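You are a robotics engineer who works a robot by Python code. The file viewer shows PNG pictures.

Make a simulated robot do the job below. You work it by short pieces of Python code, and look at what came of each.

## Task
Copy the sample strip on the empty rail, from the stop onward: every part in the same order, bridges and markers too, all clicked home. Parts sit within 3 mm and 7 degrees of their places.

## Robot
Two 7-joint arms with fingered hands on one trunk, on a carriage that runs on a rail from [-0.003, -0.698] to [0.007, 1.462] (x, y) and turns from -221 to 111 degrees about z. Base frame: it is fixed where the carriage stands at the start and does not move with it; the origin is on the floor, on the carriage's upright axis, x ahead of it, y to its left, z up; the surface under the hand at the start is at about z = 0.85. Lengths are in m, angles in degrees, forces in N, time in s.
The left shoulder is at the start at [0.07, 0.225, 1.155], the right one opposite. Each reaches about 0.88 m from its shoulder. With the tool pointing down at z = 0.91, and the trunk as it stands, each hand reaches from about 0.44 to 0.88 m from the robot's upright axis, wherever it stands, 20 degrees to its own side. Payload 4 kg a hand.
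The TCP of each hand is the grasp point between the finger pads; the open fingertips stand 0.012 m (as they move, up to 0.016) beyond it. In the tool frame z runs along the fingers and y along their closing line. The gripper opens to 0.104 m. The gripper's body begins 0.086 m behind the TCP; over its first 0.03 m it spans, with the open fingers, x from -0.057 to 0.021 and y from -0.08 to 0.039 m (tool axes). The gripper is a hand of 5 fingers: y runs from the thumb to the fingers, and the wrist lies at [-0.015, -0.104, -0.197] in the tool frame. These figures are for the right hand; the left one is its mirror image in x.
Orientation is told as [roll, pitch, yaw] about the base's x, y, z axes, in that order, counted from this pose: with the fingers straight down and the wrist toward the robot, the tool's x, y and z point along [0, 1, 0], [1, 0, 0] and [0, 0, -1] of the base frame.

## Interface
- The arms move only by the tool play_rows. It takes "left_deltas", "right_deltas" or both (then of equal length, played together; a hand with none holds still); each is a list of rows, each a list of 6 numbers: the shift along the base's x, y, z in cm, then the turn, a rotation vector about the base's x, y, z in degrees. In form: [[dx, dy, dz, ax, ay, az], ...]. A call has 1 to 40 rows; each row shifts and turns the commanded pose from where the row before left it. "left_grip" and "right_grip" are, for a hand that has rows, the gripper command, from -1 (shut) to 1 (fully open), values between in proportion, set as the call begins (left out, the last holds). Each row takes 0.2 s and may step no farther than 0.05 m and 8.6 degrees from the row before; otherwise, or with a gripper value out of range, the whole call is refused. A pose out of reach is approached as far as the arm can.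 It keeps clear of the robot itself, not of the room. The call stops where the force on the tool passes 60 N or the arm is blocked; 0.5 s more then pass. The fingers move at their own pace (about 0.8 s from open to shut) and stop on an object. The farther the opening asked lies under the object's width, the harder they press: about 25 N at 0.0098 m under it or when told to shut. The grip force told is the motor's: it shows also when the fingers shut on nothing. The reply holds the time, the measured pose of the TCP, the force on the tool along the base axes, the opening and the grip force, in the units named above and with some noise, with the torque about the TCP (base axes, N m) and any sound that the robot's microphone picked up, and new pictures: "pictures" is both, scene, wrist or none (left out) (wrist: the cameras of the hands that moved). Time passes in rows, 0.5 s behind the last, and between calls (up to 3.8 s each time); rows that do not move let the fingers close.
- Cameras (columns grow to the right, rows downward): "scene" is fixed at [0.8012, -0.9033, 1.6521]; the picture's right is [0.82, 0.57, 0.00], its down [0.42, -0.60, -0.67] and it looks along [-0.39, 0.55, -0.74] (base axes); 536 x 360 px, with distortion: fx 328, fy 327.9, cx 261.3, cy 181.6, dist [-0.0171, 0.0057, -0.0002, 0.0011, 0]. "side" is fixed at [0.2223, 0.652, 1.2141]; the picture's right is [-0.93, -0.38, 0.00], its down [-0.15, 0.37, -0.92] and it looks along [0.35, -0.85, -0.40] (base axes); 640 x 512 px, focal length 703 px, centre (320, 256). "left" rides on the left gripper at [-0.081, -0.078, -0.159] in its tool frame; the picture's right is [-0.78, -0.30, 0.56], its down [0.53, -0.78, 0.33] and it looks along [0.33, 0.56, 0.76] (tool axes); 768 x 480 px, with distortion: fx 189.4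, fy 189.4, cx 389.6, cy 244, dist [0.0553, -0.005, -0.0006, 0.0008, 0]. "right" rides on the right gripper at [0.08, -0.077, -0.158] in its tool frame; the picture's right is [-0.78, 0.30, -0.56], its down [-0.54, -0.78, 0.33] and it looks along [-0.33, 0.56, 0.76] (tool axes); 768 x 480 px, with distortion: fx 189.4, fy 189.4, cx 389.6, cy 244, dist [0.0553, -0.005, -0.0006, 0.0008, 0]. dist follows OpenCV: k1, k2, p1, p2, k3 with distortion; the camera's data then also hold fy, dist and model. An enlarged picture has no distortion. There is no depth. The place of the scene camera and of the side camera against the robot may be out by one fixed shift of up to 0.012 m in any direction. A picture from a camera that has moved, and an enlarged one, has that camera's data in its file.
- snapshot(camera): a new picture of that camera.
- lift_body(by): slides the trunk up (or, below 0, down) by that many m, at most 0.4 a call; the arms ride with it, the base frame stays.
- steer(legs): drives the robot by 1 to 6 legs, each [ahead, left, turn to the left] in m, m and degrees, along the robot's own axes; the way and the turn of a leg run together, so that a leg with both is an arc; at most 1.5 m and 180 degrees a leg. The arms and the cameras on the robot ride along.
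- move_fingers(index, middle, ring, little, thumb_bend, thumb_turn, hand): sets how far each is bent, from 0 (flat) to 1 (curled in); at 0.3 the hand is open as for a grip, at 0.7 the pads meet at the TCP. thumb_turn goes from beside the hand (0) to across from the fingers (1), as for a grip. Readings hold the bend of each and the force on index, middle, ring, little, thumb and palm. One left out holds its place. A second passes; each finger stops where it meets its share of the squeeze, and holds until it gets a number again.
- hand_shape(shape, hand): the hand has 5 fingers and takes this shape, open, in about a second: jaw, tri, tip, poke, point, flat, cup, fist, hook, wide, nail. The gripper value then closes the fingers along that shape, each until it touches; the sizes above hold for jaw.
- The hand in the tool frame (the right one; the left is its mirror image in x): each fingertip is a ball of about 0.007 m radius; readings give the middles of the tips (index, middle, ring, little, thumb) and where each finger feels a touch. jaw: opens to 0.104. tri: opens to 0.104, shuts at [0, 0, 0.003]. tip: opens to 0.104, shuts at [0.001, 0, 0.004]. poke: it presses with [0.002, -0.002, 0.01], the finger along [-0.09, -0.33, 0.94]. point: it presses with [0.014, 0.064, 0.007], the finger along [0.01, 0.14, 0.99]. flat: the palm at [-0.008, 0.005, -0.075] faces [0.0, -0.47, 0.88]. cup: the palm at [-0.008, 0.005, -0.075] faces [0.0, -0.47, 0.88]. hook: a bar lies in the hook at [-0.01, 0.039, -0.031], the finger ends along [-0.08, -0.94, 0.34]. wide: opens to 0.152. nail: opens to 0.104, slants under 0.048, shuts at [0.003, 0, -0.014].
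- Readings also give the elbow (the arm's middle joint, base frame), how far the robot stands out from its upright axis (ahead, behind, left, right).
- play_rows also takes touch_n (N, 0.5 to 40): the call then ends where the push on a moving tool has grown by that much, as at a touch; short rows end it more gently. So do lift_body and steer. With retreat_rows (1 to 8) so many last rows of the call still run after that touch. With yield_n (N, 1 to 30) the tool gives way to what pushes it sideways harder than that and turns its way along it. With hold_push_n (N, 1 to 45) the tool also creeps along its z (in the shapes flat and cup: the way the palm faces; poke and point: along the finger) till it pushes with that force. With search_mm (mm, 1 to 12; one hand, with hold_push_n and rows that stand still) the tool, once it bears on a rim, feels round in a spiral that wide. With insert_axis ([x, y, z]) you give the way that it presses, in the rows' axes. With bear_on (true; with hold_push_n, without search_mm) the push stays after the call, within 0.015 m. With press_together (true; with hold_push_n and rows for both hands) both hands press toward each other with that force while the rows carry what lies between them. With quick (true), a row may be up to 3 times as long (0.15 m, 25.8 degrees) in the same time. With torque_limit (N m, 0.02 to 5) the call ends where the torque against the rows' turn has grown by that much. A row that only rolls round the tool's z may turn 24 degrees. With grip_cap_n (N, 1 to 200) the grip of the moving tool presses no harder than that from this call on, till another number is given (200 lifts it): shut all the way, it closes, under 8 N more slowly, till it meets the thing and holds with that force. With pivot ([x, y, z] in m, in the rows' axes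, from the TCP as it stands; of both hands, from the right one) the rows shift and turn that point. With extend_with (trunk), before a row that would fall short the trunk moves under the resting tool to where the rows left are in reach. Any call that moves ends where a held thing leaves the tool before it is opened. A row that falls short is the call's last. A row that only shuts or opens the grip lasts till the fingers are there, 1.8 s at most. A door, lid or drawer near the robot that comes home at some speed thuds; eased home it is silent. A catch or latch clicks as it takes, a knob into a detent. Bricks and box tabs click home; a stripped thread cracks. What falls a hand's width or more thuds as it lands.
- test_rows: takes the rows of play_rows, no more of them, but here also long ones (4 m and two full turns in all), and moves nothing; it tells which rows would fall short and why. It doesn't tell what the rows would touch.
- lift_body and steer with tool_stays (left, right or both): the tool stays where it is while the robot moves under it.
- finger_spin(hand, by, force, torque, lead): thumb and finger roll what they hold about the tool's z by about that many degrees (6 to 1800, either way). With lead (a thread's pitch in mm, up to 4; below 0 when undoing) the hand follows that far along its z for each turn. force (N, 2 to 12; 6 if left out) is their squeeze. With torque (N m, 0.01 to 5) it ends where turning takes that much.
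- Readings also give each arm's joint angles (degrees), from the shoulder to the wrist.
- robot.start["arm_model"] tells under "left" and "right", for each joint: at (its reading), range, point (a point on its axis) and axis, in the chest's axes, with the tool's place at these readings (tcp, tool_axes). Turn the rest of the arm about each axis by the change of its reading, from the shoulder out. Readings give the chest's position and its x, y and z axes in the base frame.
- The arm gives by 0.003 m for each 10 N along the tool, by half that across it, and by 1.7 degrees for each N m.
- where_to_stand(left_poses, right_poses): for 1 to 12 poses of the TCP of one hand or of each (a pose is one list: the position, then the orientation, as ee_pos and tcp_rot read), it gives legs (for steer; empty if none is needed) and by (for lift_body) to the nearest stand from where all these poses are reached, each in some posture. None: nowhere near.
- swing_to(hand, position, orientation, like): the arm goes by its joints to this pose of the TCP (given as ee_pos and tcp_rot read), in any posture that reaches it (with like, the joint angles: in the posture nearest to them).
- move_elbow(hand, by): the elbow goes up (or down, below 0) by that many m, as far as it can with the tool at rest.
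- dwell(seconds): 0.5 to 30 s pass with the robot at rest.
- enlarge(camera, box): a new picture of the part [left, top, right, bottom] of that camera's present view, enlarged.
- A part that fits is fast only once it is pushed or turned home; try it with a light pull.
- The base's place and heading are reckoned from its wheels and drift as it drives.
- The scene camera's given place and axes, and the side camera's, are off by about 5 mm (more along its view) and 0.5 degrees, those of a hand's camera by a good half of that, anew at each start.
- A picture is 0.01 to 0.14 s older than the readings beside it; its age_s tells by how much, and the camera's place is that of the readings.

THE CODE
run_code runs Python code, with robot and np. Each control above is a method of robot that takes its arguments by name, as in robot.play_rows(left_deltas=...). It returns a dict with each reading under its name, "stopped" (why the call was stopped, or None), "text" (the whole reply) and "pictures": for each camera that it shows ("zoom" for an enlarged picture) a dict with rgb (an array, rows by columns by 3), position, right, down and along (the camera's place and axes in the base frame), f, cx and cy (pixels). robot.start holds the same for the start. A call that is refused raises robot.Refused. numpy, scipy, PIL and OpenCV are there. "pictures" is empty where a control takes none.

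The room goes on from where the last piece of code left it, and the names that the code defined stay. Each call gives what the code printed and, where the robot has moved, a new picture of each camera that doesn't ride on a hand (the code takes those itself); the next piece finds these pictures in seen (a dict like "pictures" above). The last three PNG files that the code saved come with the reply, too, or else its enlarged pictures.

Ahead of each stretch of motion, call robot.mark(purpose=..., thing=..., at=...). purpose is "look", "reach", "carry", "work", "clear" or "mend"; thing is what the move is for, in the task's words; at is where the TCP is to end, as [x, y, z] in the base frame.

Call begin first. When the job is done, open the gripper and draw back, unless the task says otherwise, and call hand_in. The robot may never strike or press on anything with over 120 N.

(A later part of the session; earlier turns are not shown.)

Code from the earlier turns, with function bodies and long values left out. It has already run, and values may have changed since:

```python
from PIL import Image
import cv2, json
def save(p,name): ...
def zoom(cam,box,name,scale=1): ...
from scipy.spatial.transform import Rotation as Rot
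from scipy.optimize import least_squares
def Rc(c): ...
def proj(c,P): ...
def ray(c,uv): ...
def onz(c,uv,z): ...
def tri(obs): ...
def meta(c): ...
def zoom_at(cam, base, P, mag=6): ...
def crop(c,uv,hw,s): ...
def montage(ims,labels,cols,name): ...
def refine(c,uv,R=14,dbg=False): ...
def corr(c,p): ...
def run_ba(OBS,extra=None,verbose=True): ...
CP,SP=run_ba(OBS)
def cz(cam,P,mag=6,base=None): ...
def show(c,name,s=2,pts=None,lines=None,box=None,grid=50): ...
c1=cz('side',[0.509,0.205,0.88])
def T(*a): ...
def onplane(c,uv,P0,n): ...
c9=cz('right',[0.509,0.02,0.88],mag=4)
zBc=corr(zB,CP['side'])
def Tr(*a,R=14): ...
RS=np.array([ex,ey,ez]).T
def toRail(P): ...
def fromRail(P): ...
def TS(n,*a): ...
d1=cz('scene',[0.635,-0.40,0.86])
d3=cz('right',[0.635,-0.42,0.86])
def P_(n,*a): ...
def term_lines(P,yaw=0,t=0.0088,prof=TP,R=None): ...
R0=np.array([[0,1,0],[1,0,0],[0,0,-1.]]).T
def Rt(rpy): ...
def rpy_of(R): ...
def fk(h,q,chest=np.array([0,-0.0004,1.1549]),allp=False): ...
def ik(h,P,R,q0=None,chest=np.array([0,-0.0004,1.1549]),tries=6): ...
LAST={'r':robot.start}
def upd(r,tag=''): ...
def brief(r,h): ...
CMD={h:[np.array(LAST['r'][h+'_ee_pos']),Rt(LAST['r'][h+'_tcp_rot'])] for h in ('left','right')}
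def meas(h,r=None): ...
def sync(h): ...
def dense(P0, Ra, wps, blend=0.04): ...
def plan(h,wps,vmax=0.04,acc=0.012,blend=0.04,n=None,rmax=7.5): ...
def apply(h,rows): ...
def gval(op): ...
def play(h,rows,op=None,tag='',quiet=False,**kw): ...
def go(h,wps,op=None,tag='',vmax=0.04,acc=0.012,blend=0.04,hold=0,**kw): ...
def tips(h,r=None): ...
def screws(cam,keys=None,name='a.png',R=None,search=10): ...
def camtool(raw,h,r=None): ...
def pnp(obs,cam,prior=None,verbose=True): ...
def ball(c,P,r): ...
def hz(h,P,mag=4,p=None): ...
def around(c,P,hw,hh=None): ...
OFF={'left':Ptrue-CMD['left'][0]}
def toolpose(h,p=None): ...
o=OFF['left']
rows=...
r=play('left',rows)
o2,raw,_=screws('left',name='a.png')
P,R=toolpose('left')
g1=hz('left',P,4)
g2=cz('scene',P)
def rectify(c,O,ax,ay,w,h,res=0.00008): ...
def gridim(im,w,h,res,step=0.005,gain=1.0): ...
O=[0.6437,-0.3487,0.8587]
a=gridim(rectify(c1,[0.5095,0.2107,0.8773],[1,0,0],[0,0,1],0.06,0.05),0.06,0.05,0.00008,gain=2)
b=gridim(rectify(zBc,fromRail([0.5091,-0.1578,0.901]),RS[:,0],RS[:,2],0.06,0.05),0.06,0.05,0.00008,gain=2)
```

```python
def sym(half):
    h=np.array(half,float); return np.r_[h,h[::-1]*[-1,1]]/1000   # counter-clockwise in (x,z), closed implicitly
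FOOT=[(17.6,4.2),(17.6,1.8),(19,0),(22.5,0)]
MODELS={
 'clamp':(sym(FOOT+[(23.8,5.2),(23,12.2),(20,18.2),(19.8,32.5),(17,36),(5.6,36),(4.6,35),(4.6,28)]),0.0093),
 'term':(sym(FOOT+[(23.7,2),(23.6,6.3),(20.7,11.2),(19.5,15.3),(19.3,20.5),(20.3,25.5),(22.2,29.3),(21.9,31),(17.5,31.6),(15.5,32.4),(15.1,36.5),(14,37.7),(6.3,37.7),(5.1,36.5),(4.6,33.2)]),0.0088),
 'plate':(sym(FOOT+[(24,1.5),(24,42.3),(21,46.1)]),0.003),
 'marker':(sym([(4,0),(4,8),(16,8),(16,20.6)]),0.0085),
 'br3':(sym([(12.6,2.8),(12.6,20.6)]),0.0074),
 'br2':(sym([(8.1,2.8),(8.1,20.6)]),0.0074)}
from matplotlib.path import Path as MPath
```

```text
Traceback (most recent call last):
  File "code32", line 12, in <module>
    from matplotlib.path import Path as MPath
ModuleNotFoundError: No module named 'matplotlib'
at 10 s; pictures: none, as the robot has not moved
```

```python
def inpoly(poly,pts):
    x,y=pts[:,0,None],pts[:,1,None]; a=poly; b=np.roll(poly,-1,0)
    c=((a[:,1]>y)!=(b[:,1]>y))&(x<(b[:,0]-a[:,0])*(y-a[:,1])/(b[:,1]-a[:,1]+1e-15)+a[:,0]); return c.sum(1)%2==1
def edge_samples(kind,step=0.0008):
    prof,t=MODELS[kind]; S=[];D=[]; n=len(prof)
    for i in range(n):
        a,b,c=prof[i],prof[(i+1)%n],prof[i-1]; L=np.linalg.norm(b-a); k=max(int(L/step),1); d=(b-a)/L
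        for s in (np.arange(k)+0.5)/k:
            p=a+(b-a)*s
            for y in (-t/2,t/2): S.append([p[0],y,p[1]]); D.append([d[0],0,d[1]])
        e=(a-c)/np.linalg.norm(a-c)
        if e@d<np.cos(np.radians(30)):
            k=max(int(t/step),1)
            for s in (np.arange(k)+0.5)/k: S.append([a[0],t*(s-0.5),a[1]]); D.append([0,1,0])
    return np.array(S),np.array(D,float)
ES={k:edge_samples(k) for k in MODELS}
def hidden_by(kind,P,R,X,C,margin=0.0):
    prof,t=MODELS[kind]; x=(X-P)@R; c=(C-P)@R; d=c-x; d/=np.linalg.norm(d,axis=1)[:,None]; hid=np.zeros(len(X),bool)
    for s in np.arange(0.0006,0.06,0.0006):
        q=x+d*s; m=(abs(q[:,1])<t/2-1e-5+margin)&~hid&(abs(q[:,0])<0.025)&(q[:,2]>0)&(q[:,2]<0.047)
        if m.any(): hid[np.nonzero(m)[0][inpoly(prof,q[m][:,[0,2]])]]=True
    return hid
def hidden_caps(X,C,caps):
    hid=np.zeros(len(X),bool); d=C-X; d/=np.linalg.norm(d,axis=1)[:,None]
    for a,b,rad in caps:
        for u in np.linspace(0,1,max(int(np.linalg.norm(b-a)/0.003),1)+1):
            v=a+(b-a)*u-X; s=np.maximum((v*d).sum(1),0); hid|=np.linalg.norm(v-d*s[:,None],axis=1)<rad
    return hid
def finger_caps(h,P,R,r=None):
    t=np.array((r or LAST['r'])[h+'_fingertips']); m=1 if h=='right' else -1; W=lambda q:R@np.array(q)+P
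    i,th=t[0],t[4]; k=np.array([m*0.008,0.032,-0.078]); pip=(i+k)/2+[0,0.004+0.012*(1-i[1]/0.058),0.002]; tb=np.array([0,-0.03,-0.095]); ip=th+[0,-0.008,-0.02]
    return [(W(i),W(pip),0.0088),(W(pip),W(k),0.011),(W(th),W(ip),0.009),(W(ip),W(tb),0.013),(W(t[1]),W([-m*0.011,0.012,-0.032]),0.01),(W([-m*0.011,0.012,-0.032]),W([-m*0.011,0.032,-0.078]),0.012)]
PLACED=[]
def fit(kind,P,R,cams,caps=(),others=None,search=(2.0,1.2,0.7,0.45),prior=(0.003,3.0),name='a.png',zmin=None,gain=1.5,verbose=True):
    S,D=ES[kind]; P0=np.array(P,float); R0_=np.array(R); c0=np.array([0,0,0.018]); x=np.zeros(6)
    others=PLACED if others is None else others
    def pose(x):
        Rn=Rot.from_rotvec(x[3:]).as_matrix()@R0_; return P0+R0_@c0+x[:3]-Rn@c0,Rn
    ims=[cv2.GaussianBlur(np.sqrt(c['rgb'].astype(np.float32)+4),(0,0),0.8) for c in cams]
    for it,sr in enumerate(search):
        Pc,Rn=pose(x); X=S@Rn.T+Pc; Dw=D@Rn.T; data=[]
        for c,im in zip(cams,ims):
            ok=~hidden_by(kind,Pc,Rn,X,c['position'])&~hidden_caps(X,c['position'],caps)
            for ok_,oP,oR in others:
                if np.linalg.norm(oP-Pc)<0.07: ok&=~hidden_by(ok_,oP,oR,X,c['position'])
            if zmin is not None: ok&=X[:,2]>zmin
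            u=proj(c,X); tn=proj(c,X+Dw*1e-4)-u; ln=np.linalg.norm(tn,axis=1); n=np.c_[-tn[:,1],tn[:,0]]/ln[:,None]
            ppm=c['f']/((Pc-c['position'])@c['along'])/1000; ok&=ln>0.02*ppm
            ok&=(u[:,0]>5)&(u[:,1]>5)&(u[:,0]<im.shape[1]-5)&(u[:,1]<im.shape[0]-5)
            idx=np.nonzero(ok)[0]
            if len(idx)==0: data.append((idx,np.zeros((0,2)),np.zeros((0,2)),np.zeros(0),ppm)); continue
            w=max(sr*ppm,1.5); ts=np.arange(-w-1,w+1.01,0.25); q=u[idx,None,:]+ts[None,:,None]*n[idx,None,:]; tt=tn[idx]/ln[idx,None]
            v=sum(cv2.remap(im,(q[...,0]+k*tt[:,0,None]).astype(np.float32),(q[...,1]+k*tt[:,1,None]).astype(np.float32),cv2.INTER_LINEAR) for k in (-1,0,1))/3
            g=np.linalg.norm(v[:,8:]-v[:,:-8],axis=2); tc=ts[4:-4]; j=(g*np.exp(-0.5*(tc/(1.2*w))**2)).argmax(1); gm=g[np.arange(len(j)),j]
            jj=np.clip(j,1,len(tc)-2); pk=(gm>=g[np.arange(len(j)),jj-1])&(gm>=g[np.arange(len(j)),jj+1])&(j==jj)&(gm>0.22)
            data.append((idx[pk],(u[idx]+tc[j][:,None]*n[idx])[pk],n[idx][pk],np.minimum(gm[pk]/0.8,1),ppm))
        def res(x):
            Pc,Rn=pose(x); r=[((proj(c,S[i]@Rn.T+Pc)-m)*n).sum(1)/ppm*w/0.15 for c,(i,m,n,w,ppm) in zip(cams,data) if len(i)]
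            return np.r_[np.concatenate(r),x[:3]/prior[0],np.degrees(x[3:])/prior[1]]
        s=least_squares(res,x,x_scale=[1e-3]*3+[.02]*3,loss='cauchy',f_scale=max(sr/0.15/3,1)); x=s.x
    Pc,Rn=pose(x)
    if name:
        out=[]
        for c,(i,m,n,w,ppm) in zip(cams,data):
            hw=34*ppm; bx=around(c,Pc+Rn@c0*(0.6 if kind in('marker','br2','br3') else 1),hw); sc_=260/hw; o=show(c,None,s=sc_,box=bx); o=(255*(o/255.)**(1/gain)).astype(np.uint8)
            for p in (proj(c,S[i]@Rn.T+Pc)-bx[:2])*sc_ if len(i) else []: cv2.circle(o,(int(p[0]*16),int(p[1]*16)),14,(0,255,255),-1,cv2.LINE_AA,4)
            out.append(cv2.resize(o,(520,520)))
        montage(out,['']*len(out),3,name)
    if verbose: print('fit',kind,Pc,Rot.from_matrix(Rn).as_euler('xyz',degrees=True).round(1),'n',[len(d[0]) for d in data],'med %.2f mm'%(np.median(abs(s.fun[:-6]))*0.15))
    return Pc,Rn
pL=pnp(o2,'left'); P,R=toolpose('left',pL); print(P,rpy_of(R),P-CMD['left'][0])
cams=[hz('left',P,5,pL),cz('scene',P),cz('side',P)]
Pp,Rp=fit('clamp',P+[0,0,-0.0234],np.eye(3),cams,finger_caps('left',P,R))
```

```text
pnp left [-0.08  0.29  0.14] [ 0.019 -0.095 -0.029] res [ 0.  -0.1  0.1  0.1  0.1  0.1 -0.1  0.2 -0.1  0.  -0.1 -0.1  0.1 -0.1  0.1  0.1 -0.1 -0.1  0.1  0. ]
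[ 0.5095 -0.1678  0.9209] [ 0.0413 -0.0712  0.0647] [ 0.0012  0.0032 -0.0045]
fit clamp [ 0.5091 -0.167   0.8966] [-0.1  0.5 -1.4] n [90, 124, 200] med 0.07 mm
at 10 s; pictures: a.png
```

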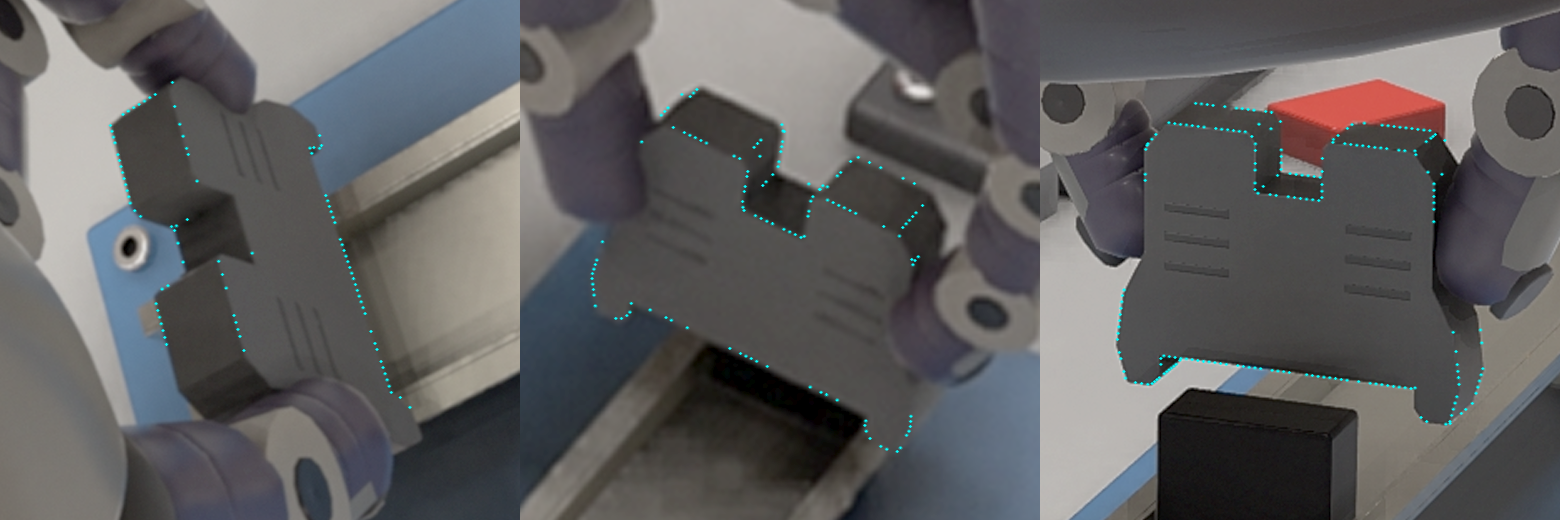

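```python
def goal_for(h,Ptool,Pp,Rp,Pt,Rtg=np.eye(3)):
    dR=Rtg@Rp.T; Pn=np.asarray(Pt)+dR@(Ptool-Pp)
    return CMD[h][0]+(Pn-Ptool), dR@CMD[h][1]
RAILKEYS=['B0','B1','B2','B3','L0','L1','R0','R1','S0','S1','T0','T1']
PC={'left':pL,'right':CP['right'].copy()}
def locate(h,keys=RAILKEYS,name=None,verbose=False):
    o,raw,_=screws(h,keys,name=name)
    if len(o)<3: print('few screws',[q[1] for q in o]); return toolpose(h,PC[h])
    p=pnp(o,h,verbose=False); e=np.array([np.linalg.norm(proj(corr(c,p),SP[k])[0]-u) for _,k,c,u in o])
    o=[q for q,ee in zip(o,e) if ee<1.0]; p=pnp(o,h,verbose=verbose); PC[h]=p
    P,R=toolpose(h,p); print('tool',P,rpy_of(R).round(2),'off',((P-CMD[h][0])*1000).round(1),'screws',len(o)); return P,R
HELD={}
def look(h,kind,keys=RAILKEYS,guess=None,use=('hand','scene','side'),**kw):
    P,R=locate(h,keys)
    if guess is None: a,b=HELD[h]; guess=(P+R@a,R@b)
    Q=guess[0]+guess[1]@[0,0,0.018]
    cams=[hz(h,Q,5,PC[h]) if u=='hand' else cz(u,Q) for u in use]
    Pp,Rp=fit(kind,guess[0],guess[1],cams,finger_caps(h,P,R),**kw); HELD[h]=(R.T@(Pp-P),R.T@Rp); print('in hand',HELD[h][0]*1000)
    return P,R,Pp,Rp
HELD['left']=(R.T@(Pp-P),R.T@Rp)
g=goal_for('left',P,Pp,Rp,[0.5091,-0.1631,0.8865])
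r=go('left',[g],vmax=0.008,acc=0.004)
P,R,Pp,Rp=look('left','clamp')
```

```text
t 11.3 stopped None | ee_pos=[0.5097, -0.1658, 0.9139] tcp_rot=[0.4, -0.5, 1.0] ft_force=[0.4, -0.5, 0.0] torque=[-0.03, 0.02, 0.0] opening=0.0352 gripper_force=13.7 finger forces=[12.9, 0.0, 0.0, 0.0, 13.1, 0.1] joint angles=[79.8, -6.6, -87.8, 87.1, 42.2, -95.1, 91.4]
   > left joints allow a turn about the tool's z of: [150.0, -40.0]
   cmd [ 0.5081 -0.1671  0.9154] [ 0.1 -0.5  1.4]
tool [ 0.5086 -0.164   0.9113] [ 0.32 -0.47  1.01] off [ 0.5  3.1 -4. ] screws 10
fit clamp [ 0.5081 -0.1629  0.8871] [ 0.3  0.2 -0.3] n [120, 174, 208] med 0.06 mm
in hand [ 0.9627 -0.7028 24.2073]
at 11 s; pictures: scene, side, a.png
```

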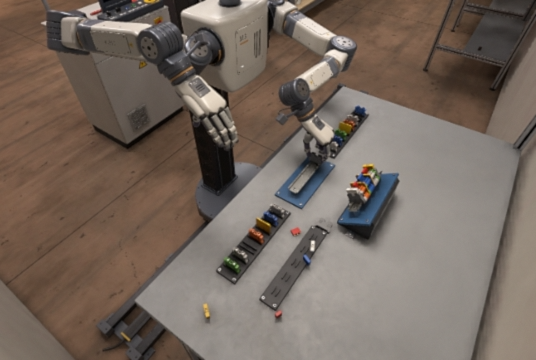

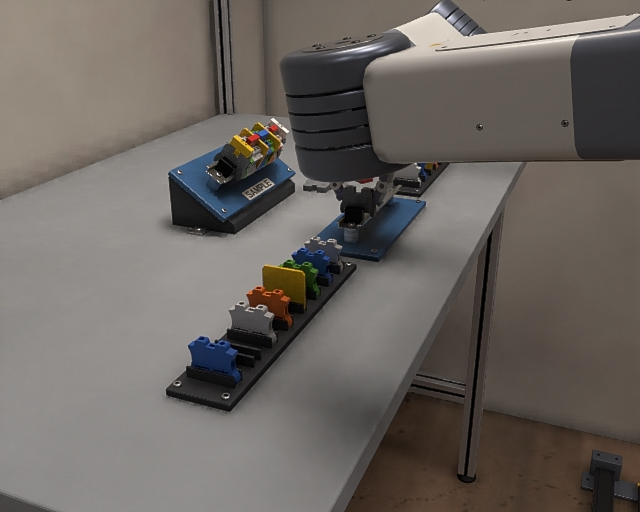

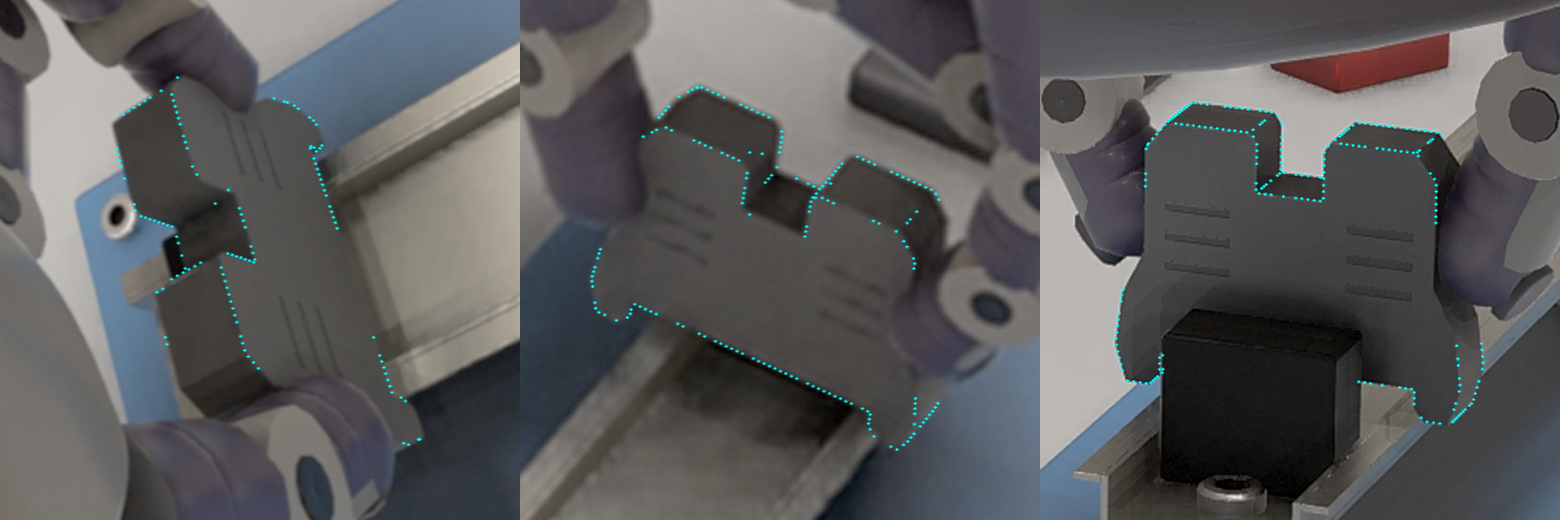

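```python
robot.mark(purpose='work',thing='first end clamp',at=[0.509,-0.1625,0.905])
rows=[[0.09,0.02,-0.12,0,0,0]]+[[0,0,-0.12,0,0,0]]*8
r=play('left',rows,touch_n=8)
print(r.get('left_touch'),r['left_fingertips'])
P,R,Pp,Rp=look('left','clamp')
```

```text
t 14.0 stopped stopped in row 9 (left hand): the force on the tool changed by as much as was asked; the commanded pose now lies on the row's line, as far along as the tool got | ee_pos=[0.5101, -0.1655, 0.9061] tcp_rot=[0.4, -0.4, 1.1] ft_force=[-1.3, 2.0, 2.9] torque=[0.04, 0.03, 0.02] opening=0.036 gripper_force=14.2 finger forces=[13.1, 0.1, 0.1, 0.0, 14.0, 0.0] joint angles=[79.1, -6.6, -88.2, 86.5, 41.6, -94.5, 91.3]
   > left joints allow a turn about the tool's z of: [150.0, -40.0]
   > heard: snap
   > stopped in row 9 (left hand): the force on the tool changed by as much as was asked; the commanded pose now lies on the row's line, as far along as the tool got
   cmd [ 0.5101 -0.1655  0.9061] [ 0.4 -0.4  1.1]
[[-0.0011, 0.0194, 0.0038], None, None, None, [-0.0012, -0.0211, 0.0028]] [[-0.0004, 0.0232, 0.0037], [0.0095, -0.0019, -0.0594], [0.0254, -0.0048, -0.066], [0.0364, -0.0045, -0.0715], [0.0, -0.0258, 0.0029]]
tool [ 0.51   -0.1636  0.9052] [ 0.33 -0.47  1.08] off [-0.1  1.9 -0.9] screws 10
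fit clamp [ 0.5091 -0.1624  0.8811] [0.1 0.2 1. ] n [123, 141, 226] med 0.05 mm
in hand [ 1.0915 -1.1002 24.1481]
at 14 s; pictures: scene, side, a.png
```

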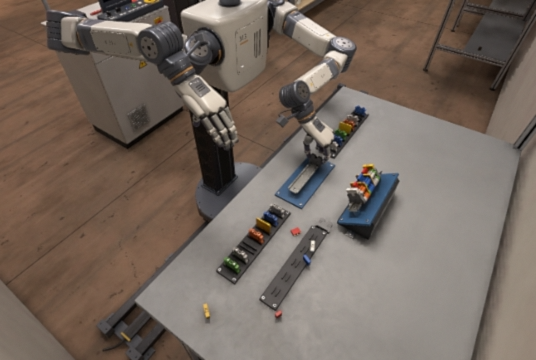

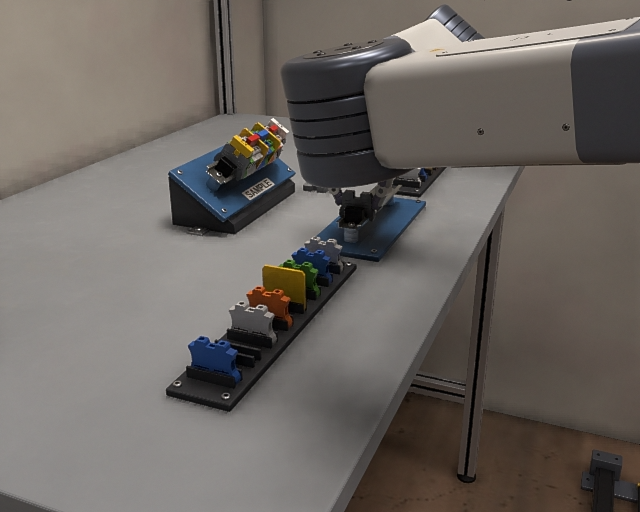

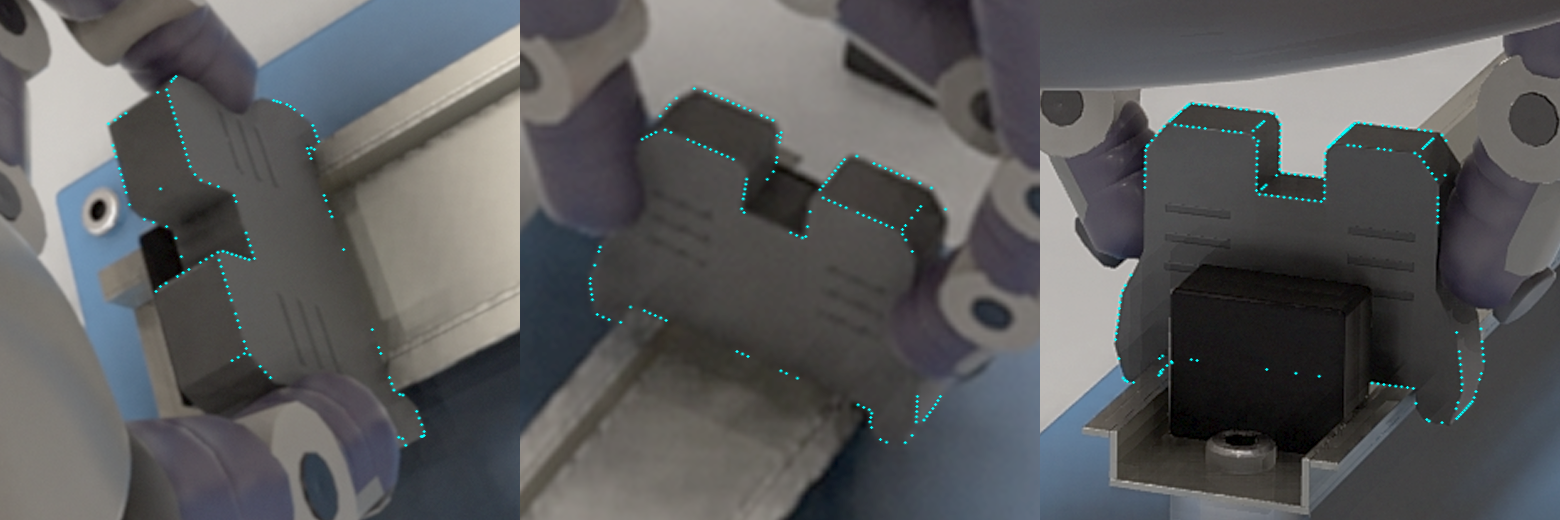

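```python
r=play('left',[[0,-0.08,0.12,0,0,0],[0,-0.08,0.12,0,0,0],[0]*6,[0]*6,[0]*6])
print(r['left_mean force'])
P,R,Pp,Rp=look('left','clamp')
```

```text
t 15.3 stopped None | ee_pos=[0.5101, -0.166, 0.9064] tcp_rot=[0.2, -0.6, 1.4] ft_force=[-0.9, 3.2, -0.6] torque=[0.0, 0.02, 0.01] opening=0.0353 gripper_force=13.7 finger forces=[12.9, 0.0, 0.0, 0.0, 13.6, 0.0] joint angles=[79.1, -6.7, -88.1, 86.5, 41.5, -94.8, 91.6]
   > left joints allow a turn about the tool's z of: [150.0, -40.0]
   cmd [ 0.5101 -0.1671  0.9085] [ 0.4 -0.4  1.1]
[-1.32, 3.86, -1.18]
tool [ 0.5101 -0.164   0.9055] [ 0.27 -0.46  1.37] off [-0.   3.1 -3. ] screws 10
fit clamp [ 0.5091 -0.1624  0.8811] [0.2 0.1 1. ] n [110, 151, 241] med 0.06 mm
in hand [ 1.5558 -1.085  24.4543]
at 15 s; pictures: scene, side, a.png
```

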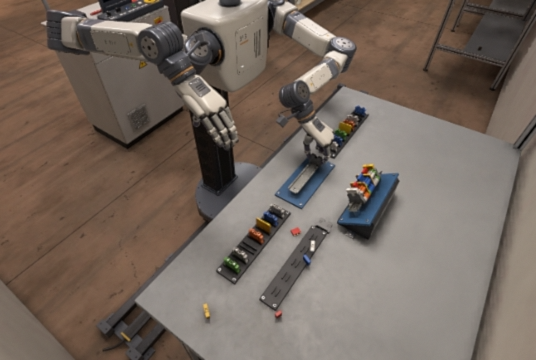

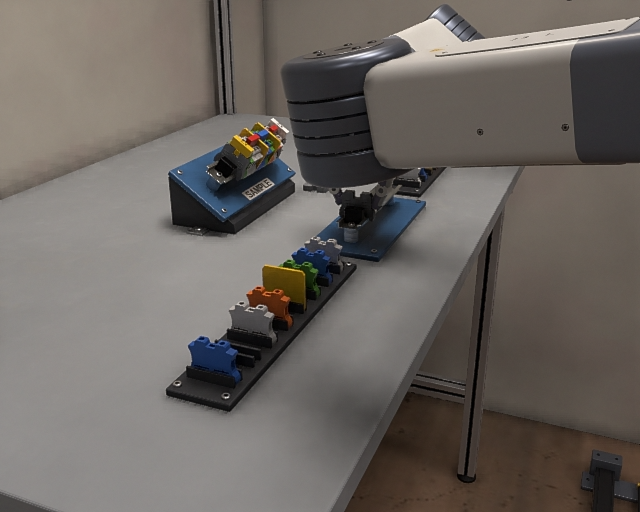

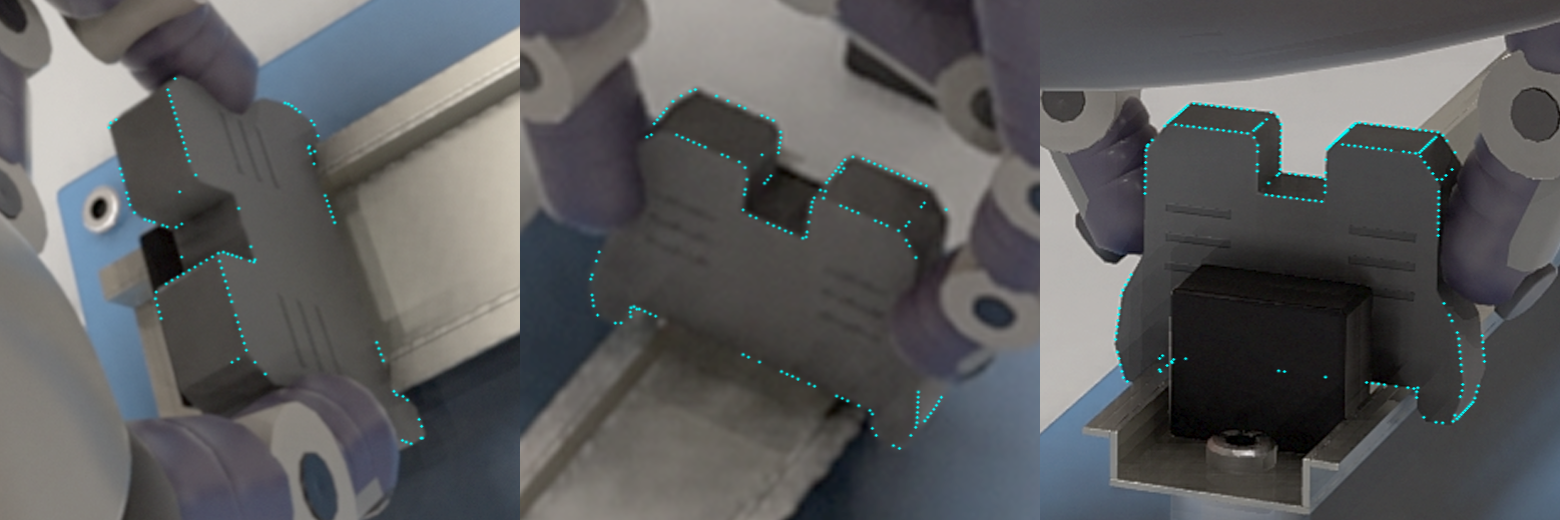

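```python
Ph=np.array([0.5095,-0.1682,0.9209]); bx=around(g2,Ph-[0,0,0.015],110)
for n,a,b in (('mid DIP',(540,437),(594,138)),('mid PIP',(549,266),(806,300)),('idx DIP',(709,211),(808,546)),('idx PIP',(596,92),(874,411)),('thumb IP',(842,718),(259,249))):
    Q=tri([(g1,np.array(a)/2),(g2,np.array(b)/5+bx[:2])]); print(n,R0.T@(Q-Ph)*1000)
PLACED.append(('clamp',Pp,Rp))
OFF['left']=np.array([0.0007,0.0028,-0.004])
robot.mark(purpose='clear',thing='first end clamp',at=[0.509,-0.164,0.945])
rows=np.r_[np.zeros((1,6)),plan('left',[(CMD['left'][0]+[0,0,0.04],(0,0,0))],vmax=0.03)]
r=play('left',rows,op=0.053)
robot.mark(purpose='reach',thing='green terminal',at=[0.5095,0.0245,0.880])
o=OFF['left']
r=go('left',[(np.array([0.5095,0.0245,0.955])-o,(0,0,0)),(np.array([0.5095,0.0245,0.905])-o,None)],blend=0.03)
P,R=locate('left',list(SP),name='a.png',verbose=True)
tp=np.array(r['left_fingertips'])@R.T+P
g2=cz('scene',P); show(g2,'b.png',s=4,box=around(g2,P-[0,0,0.01],110),lines=[ball(g2,tp[0],0.007),ball(g2,tp[4],0.0075)])
g3=cz('side',P); show(g3,'c.png',s=1.5,lines=[ball(g3,tp[0],0.007),ball(g3,tp[4],0.0075)])
```

```text
mid DIP [  0.6491  -2.9832 -42.9458]
mid PIP [  1.4858  23.0838 -32.7007]
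idx DIP [ -9.8576  32.5899 -11.0147]
idx PIP [-13.3273  38.096  -35.9885]
thumb IP [ -9.1475 -35.2236 -17.7388]
t 17.6 stopped None | ee_pos=[0.5098, -0.169, 0.9475] tcp_rot=[-0.1, -0.3, 0.2] ft_force=[0.1, -0.9, 0.2] torque=[0.02, -0.01, -0.02] opening=0.0538 gripper_force=0.0 finger forces=[0.0, 0.0, 0.1, 0.0, 0.1, 0.1] joint angles=[84.4, -6.6, -86.8, 87.3, 47.0, -95.1, 90.9]
   > left joints allow a turn about the tool's z of: [150.0, -40.0]
   cmd [ 0.5101 -0.1671  0.9485] [-0.  0.  0.]
t 19.9 stopped None | ee_pos=[0.5096, 0.0208, 0.9085] tcp_rot=[-0.1, -0.3, 0.2] ft_force=[-0.4, -0.1, 0.0] torque=[0.01, -0.02, 0.02] opening=0.0538 gripper_force=0.0 finger forces=[0.0, 0.0, 0.0, 0.0, 0.0, 0.0] joint angles=[79.8, 25.9, -89.1, 115.2, 42.9, -90.2, 89.2]
   > left joints allow a turn about the tool's z of: [240.0, -90.0]
   cmd [0.5088 0.0217 0.909 ] [-0.  0.  0.]
pnp left [-0.94  0.28  0.23] [-0.141 -0.006  0.008] res [ 0.1 -0.  -0.1 -0.   0.1  0.1  0.1  0.1 -0.1 -0.1 -0.1 -0. ]
tool [0.5084 0.0228 0.9068] [-0.15 -0.16  0.22] off [-0.4  1.1 -2.2] screws 6
at 20 s; pictures: scene, side, a.png, b.png, c.png
```

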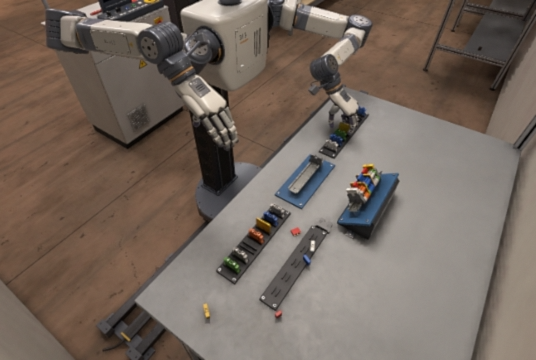

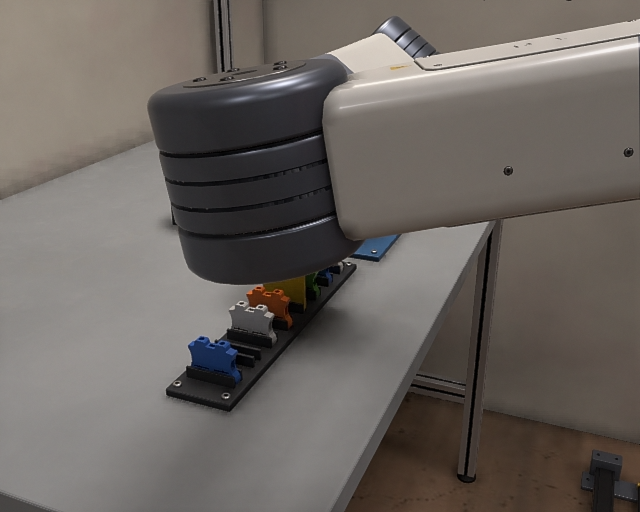

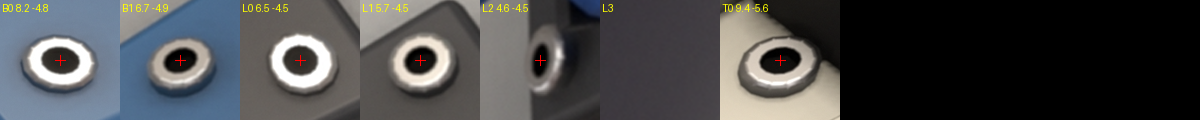

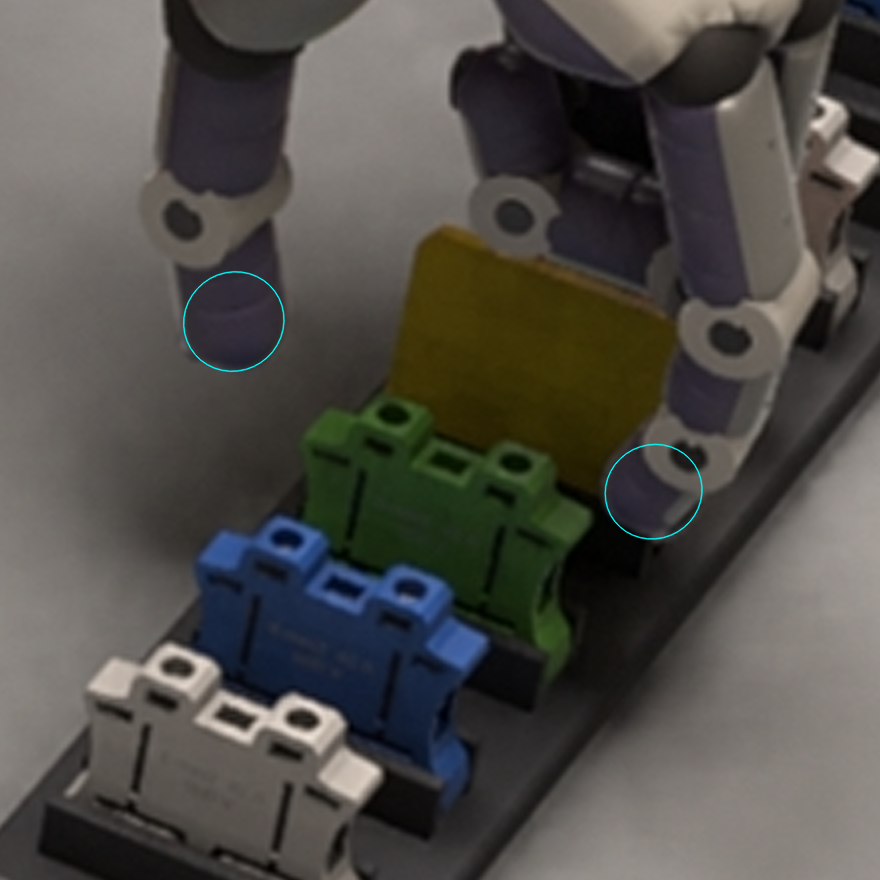

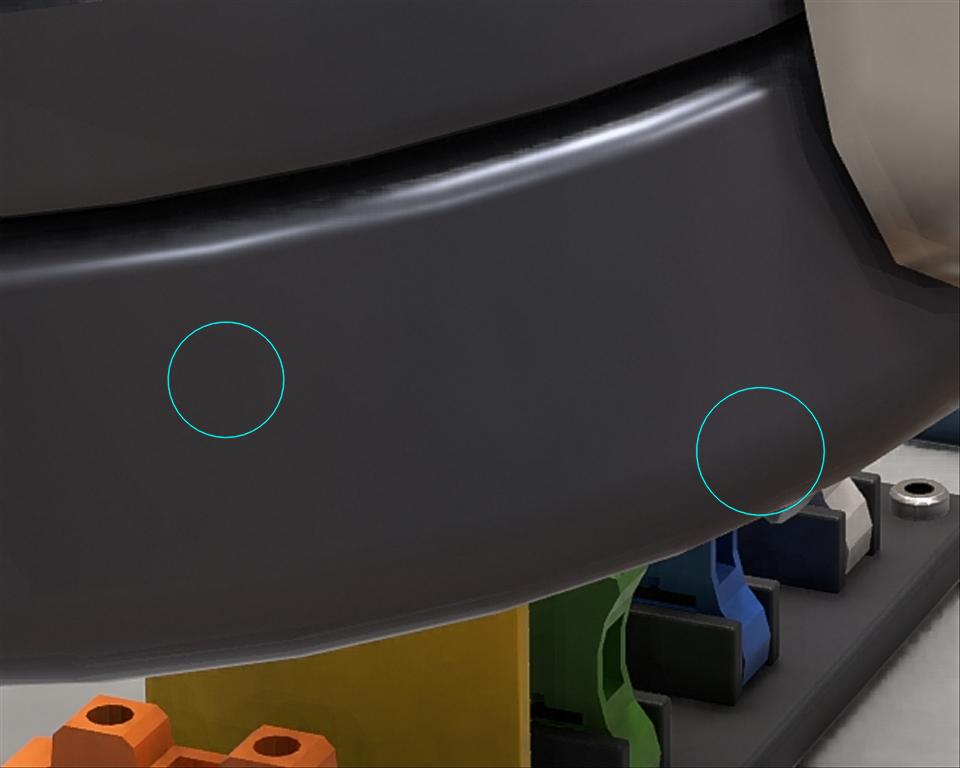

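```python
RACKZ=0.8573
tgt=np.array([0.5095+0.0004,0.0263-0.002,0.8802])
r=go('left',[(CMD['left'][0]+tgt-P,None)],vmax=0.015,acc=0.006)
P,R=locate('left',list(SP))
r=play('left',np.zeros((1,6)),op=0,grip_cap_n=12)
print(r.get('left_touch'),r['left_fingertips'])
P,R,Pp,Rp=look('left','term',list(SP),guess=(np.array([0.5095,0.0263,RACKZ]),np.eye(3)),use=('hand','scene'),zmin=0.869)
```

```text
t 21.2 stopped None | ee_pos=[0.5106, 0.0229, 0.8817] tcp_rot=[-0.1, -0.3, 0.2] ft_force=[0.4, 0.4, 0.9] torque=[-0.01, 0.02, -0.02] opening=0.0538 gripper_force=0.0 finger forces=[0.1, 0.0, 0.0, 0.1, 0.0, 0.1] joint angles=[77.0, 26.1, -90.8, 114.3, 39.5, -88.2, 89.7]
   > left joints allow a turn about the tool's z of: [240.0, -90.0]
   cmd [0.5103 0.0232 0.8824] [-0.  0.  0.]
tool [0.5091 0.0243 0.8798] [-0.17 -0.14  0.26] off [-1.3  1.1 -2.6] screws 5
t 22.8 stopped None | ee_pos=[0.5105, 0.0227, 0.8821] tcp_rot=[-0.1, -0.3, 0.2] ft_force=[-0.6, 0.4, 0.1] torque=[-0.01, -0.01, -0.04] opening=0.0347 gripper_force=12.0 finger forces=[11.4, 0.0, 0.1, 0.0, 11.3, 0.1] joint angles=[77.0, 26.1, -90.8, 114.3, 39.5, -88.3, 89.7]
   > left joints allow a turn about the tool's z of: [240.0, -90.0]
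   cmd [0.5103 0.0232 0.8824] [-0.  0.  0.]
[[0.0006, 0.0204, 0.0037], None, None, None, [-0.0004, -0.0204, 0.0028]] [[-0.0004, 0.0244, 0.0041], [0.0086, -0.004, -0.0533], [0.025, -0.0071, -0.0596], [0.0346, -0.0086, -0.0668], [0.0, -0.0255, 0.0032]]
tool [0.5089 0.0241 0.8802] [-0.2  -0.2   0.24] off [-1.4  0.9 -2.2] screws 5
fit term [0.5079 0.0295 0.8563] [3.5 1.9 2.1] n [40, 62] med 0.06 mm
in hand [ 5.5129 -1.0668 23.8892]
at 23 s; pictures: scene, side, a.png
```

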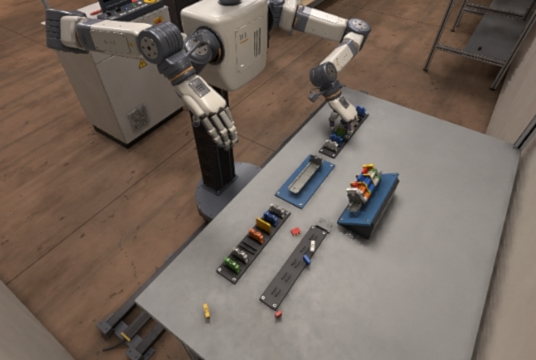

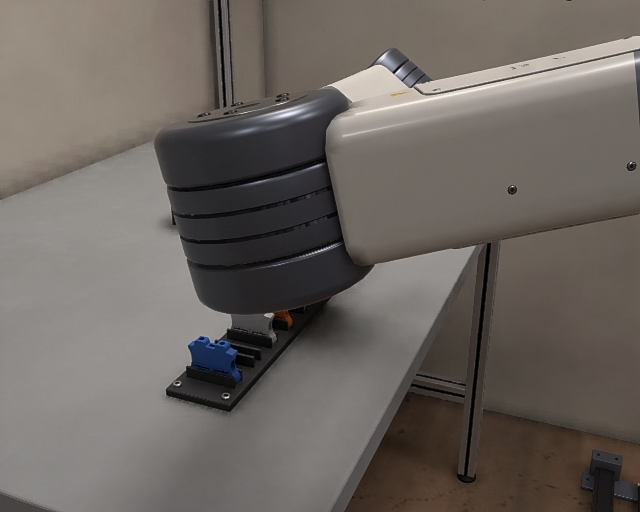

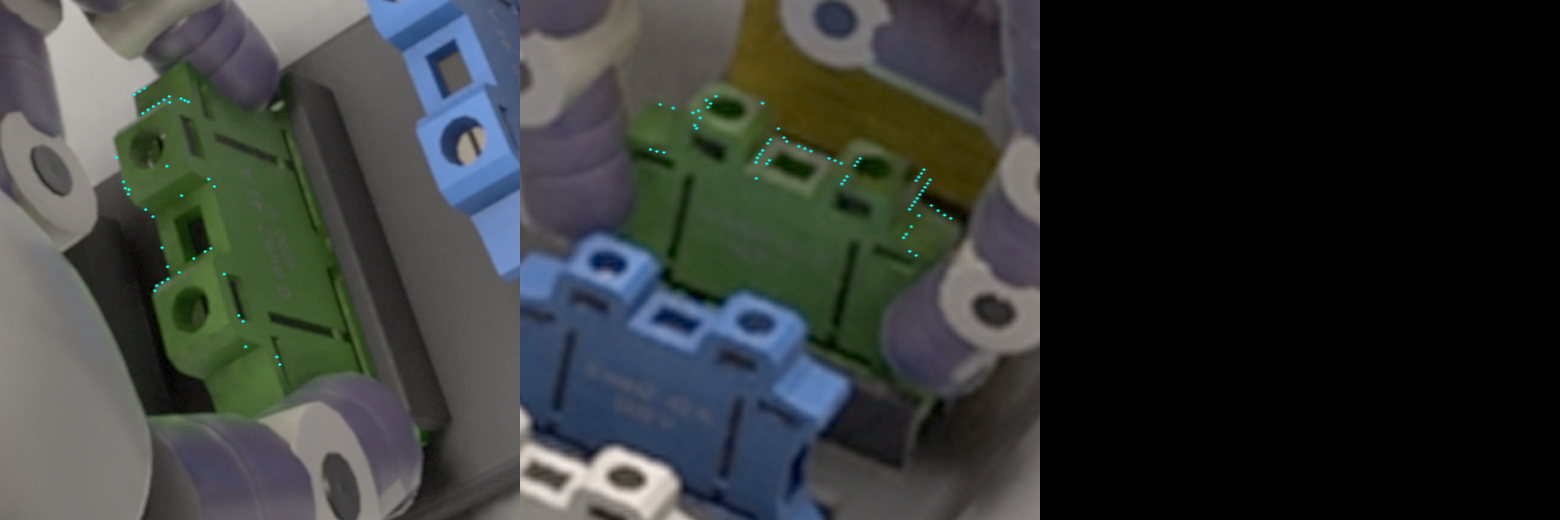

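```python
S,D=edge_samples('term'); ex_S=[];ex_D=[]
for cx in (-0.0102,0.0102):
    for a in np.arange(0,2*np.pi,0.28): ex_S.append([cx+0.00255*np.cos(a),0.00255*np.sin(a),0.03771]); ex_D.append([-np.sin(a),np.cos(a),0])
for s_ in np.linspace(-0.8,0.8,6):
    for sg in (-1,1):
        ex_S+= [[sg*0.0025,s_*0.0023,0.03321],[s_*0.0025,sg*0.0023,0.03321]]; ex_D+=[[0,1,0],[1,0,0]]
ES['term']=(np.r_[S,ex_S],np.r_[D,ex_D])
def coarse(kind,P,R,cams,caps,others,zmin=None,rng=0.003,step=0.0005,tilts=(0,)):
    S,D=ES[kind]; best=(-1,None,None); c0=np.array([0,0,0.018]); G=[]
    for c in cams:
        ppm=c['f']/((P-c['position'])@c['along'])/1000
        im=cv2.GaussianBlur(np.sqrt(c['rgb'].astype(np.float32)+4),(0,0),max(0.22*ppm,0.8)); G.append((cv2.Sobel(im,-1,1,0)/8*ppm,cv2.Sobel(im,-1,0,1)/8*ppm))
    g=np.arange(-rng,rng+1e-9,step); T_=np.array(np.meshgrid(g,g,g)).reshape(3,-1).T
    for tl in tilts:
        Rn=R@Rot.from_euler('x',tl,degrees=True).as_matrix(); Pc=P+R@c0-Rn@c0; X=S@Rn.T+Pc; Dw=D@Rn.T; sc_=np.zeros(len(T_))
        for c,(gx,gy) in zip(cams,G):
            ok=~hidden_by(kind,Pc,Rn,X,c['position'])&~hidden_caps(X,c['position'],caps)
            for k_,oP,oR in others:
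                if np.linalg.norm(oP-Pc)<0.07: ok&=~hidden_by(k_,oP,oR,X,c['position'])
            if zmin is not None: ok&=X[:,2]>zmin
            if ok.sum()<5: continue
            u=proj(c,X[ok]); tn=proj(c,X[ok]+Dw[ok]*1e-4)-u; n=np.c_[-tn[:,1],tn[:,0]]/np.linalg.norm(tn,axis=1)[:,None]
            du=proj(c,X[ok].mean(0)+T_)-proj(c,X[ok].mean(0)); q=(u[None]+du[:,None]).astype(np.float32)
            a=cv2.remap(gx,q[...,0],q[...,1],cv2.INTER_LINEAR); b=cv2.remap(gy,q[...,0],q[...,1],cv2.INTER_LINEAR)
            gn=np.linalg.norm(a*n[None,:,0,None]+b*n[None,:,1,None],axis=2); gt=np.linalg.norm(a*n[None,:,1,None]-b*n[None,:,0,None],axis=2)
            sc_+=np.tanh(np.maximum(gn-gt,0)/1.5).sum(1)
        j=sc_.argmax()
        if sc_[j]>best[0]: best=(sc_[j],Pc+T_[j],Rn)
    return best[1],best[2]
def look(h,kind,keys=None,guess=None,use=('hand','scene','side'),zmin=None,tilts=(-3,0,3),rng=0.0025,**kw):
    P,R=locate(h,keys or list(SP))
    if guess is None: a,b=HELD[h]; guess=(P+R@a,R@b)
    Q=guess[0]+guess[1]@[0,0,0.018]
    cams=[hz(h,Q,5,PC[h]) if u=='hand' else cz(u,Q) for u in use]; caps=finger_caps(h,P,R)
    g=coarse(kind,np.array(guess[0]),guess[1],cams,caps,PLACED,zmin,rng=rng,tilts=tilts)
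    Pp,Rp=fit(kind,g[0],g[1],cams,caps,search=(0.8,0.6,0.45,0.4),zmin=zmin,**kw); HELD[h]=(R.T@(Pp-P),R.T@Rp); print('in hand',(HELD[h][0]*1000).round(1))
    return P,R,Pp,Rp
P,R,Pp,Rp=look('left','term',guess=(np.array([0.5095,0.0263,RACKZ]),np.eye(3)),use=('hand','scene'),zmin=0.869)
```

```text
tool [0.5089 0.0241 0.8802] [-0.2  -0.19  0.24] off [-1.4  0.9 -2.2] screws 5
fit term [0.5081 0.0252 0.8576] [-2.7 -0.2 -0.9] n [103, 141] med 0.06 mm
in hand [ 1.2 -0.9 22.6]
at 23 s; pictures: a.png
```

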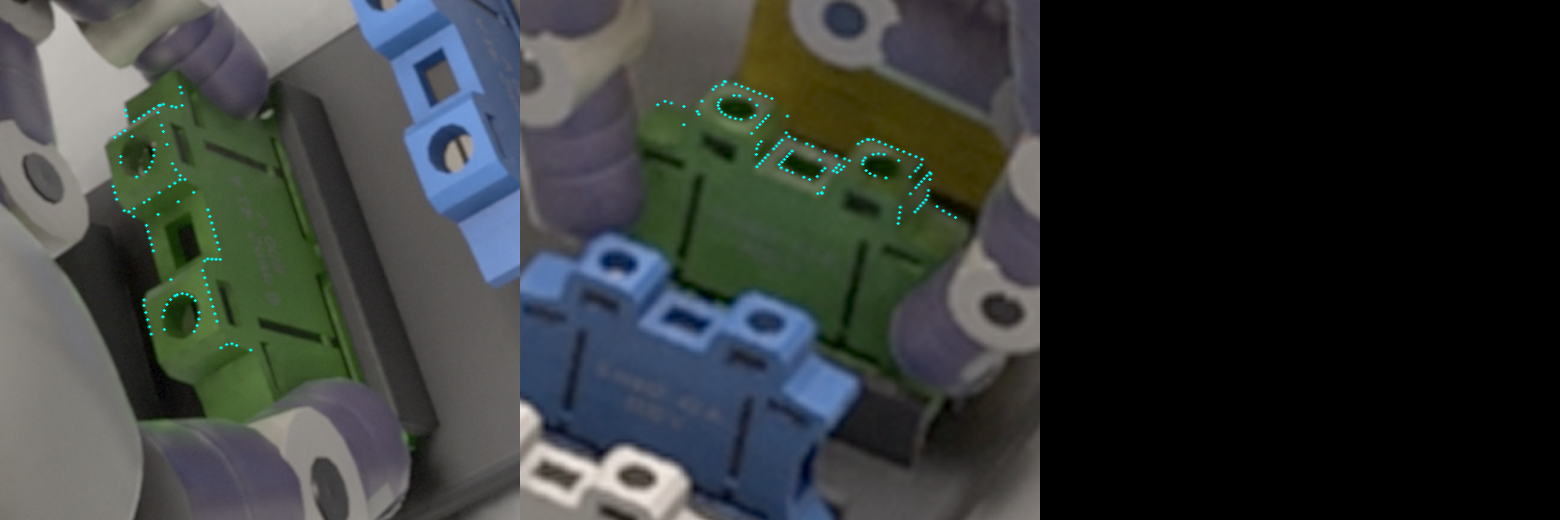

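```python
a=gridim(rectify(c9,[0.5095,-0.0458-0.0044,0.8573+0.02],[1,0,0],[0,0,1],0.06,0.05),0.06,0.05,0.00008,gain=1.3); Image.fromarray(a).save('b.png')
robot.mark(purpose='carry',thing='green terminal',at=[0.509,-0.173,0.904])
o=np.array([0.0008,0.003,-0.004]); hov=np.array([0.5091+0.0009,-0.1717-0.002-0.0045,0.899+0.0228])
r=go('left',[(CMD['left'][0]+[0,0,0.08],None),(np.r_[hov[:2]-[0,0.004],0.96]-o,None),(hov-o,None)],blend=0.03)
P,R,Pp,Rp=look('left','term',RAILKEYS)
```

```text
t 25.7 stopped None | ee_pos=[0.5084, -0.181, 0.9266] tcp_rot=[-0.1, -0.3, 0.2] ft_force=[0.5, -0.2, -0.1] torque=[0.03, -0.01, 0.02] opening=0.0345 gripper_force=12.2 finger forces=[11.2, 0.1, 0.1, 0.1, 11.3, 0.0] joint angles=[84.6, -8.6, -91.0, 84.6, 47.6, -91.5, 93.3]
   > left joints allow a turn about the tool's z of: [150.0, -30.0]
   cmd [ 0.5092 -0.1812  0.9258] [-0.  0.  0.]
tool [ 0.5088 -0.1791  0.9238] [-0.12 -0.22  0.24] off [-0.4  2.1 -2. ] screws 10
fit term [ 0.5076 -0.1765  0.901 ] [-0.9  0.6 -0.1] n [116, 144, 180] med 0.06 mm
in hand [ 2.6 -1.3 22.8]
at 26 s; pictures: scene, side, b.png, a.png
```

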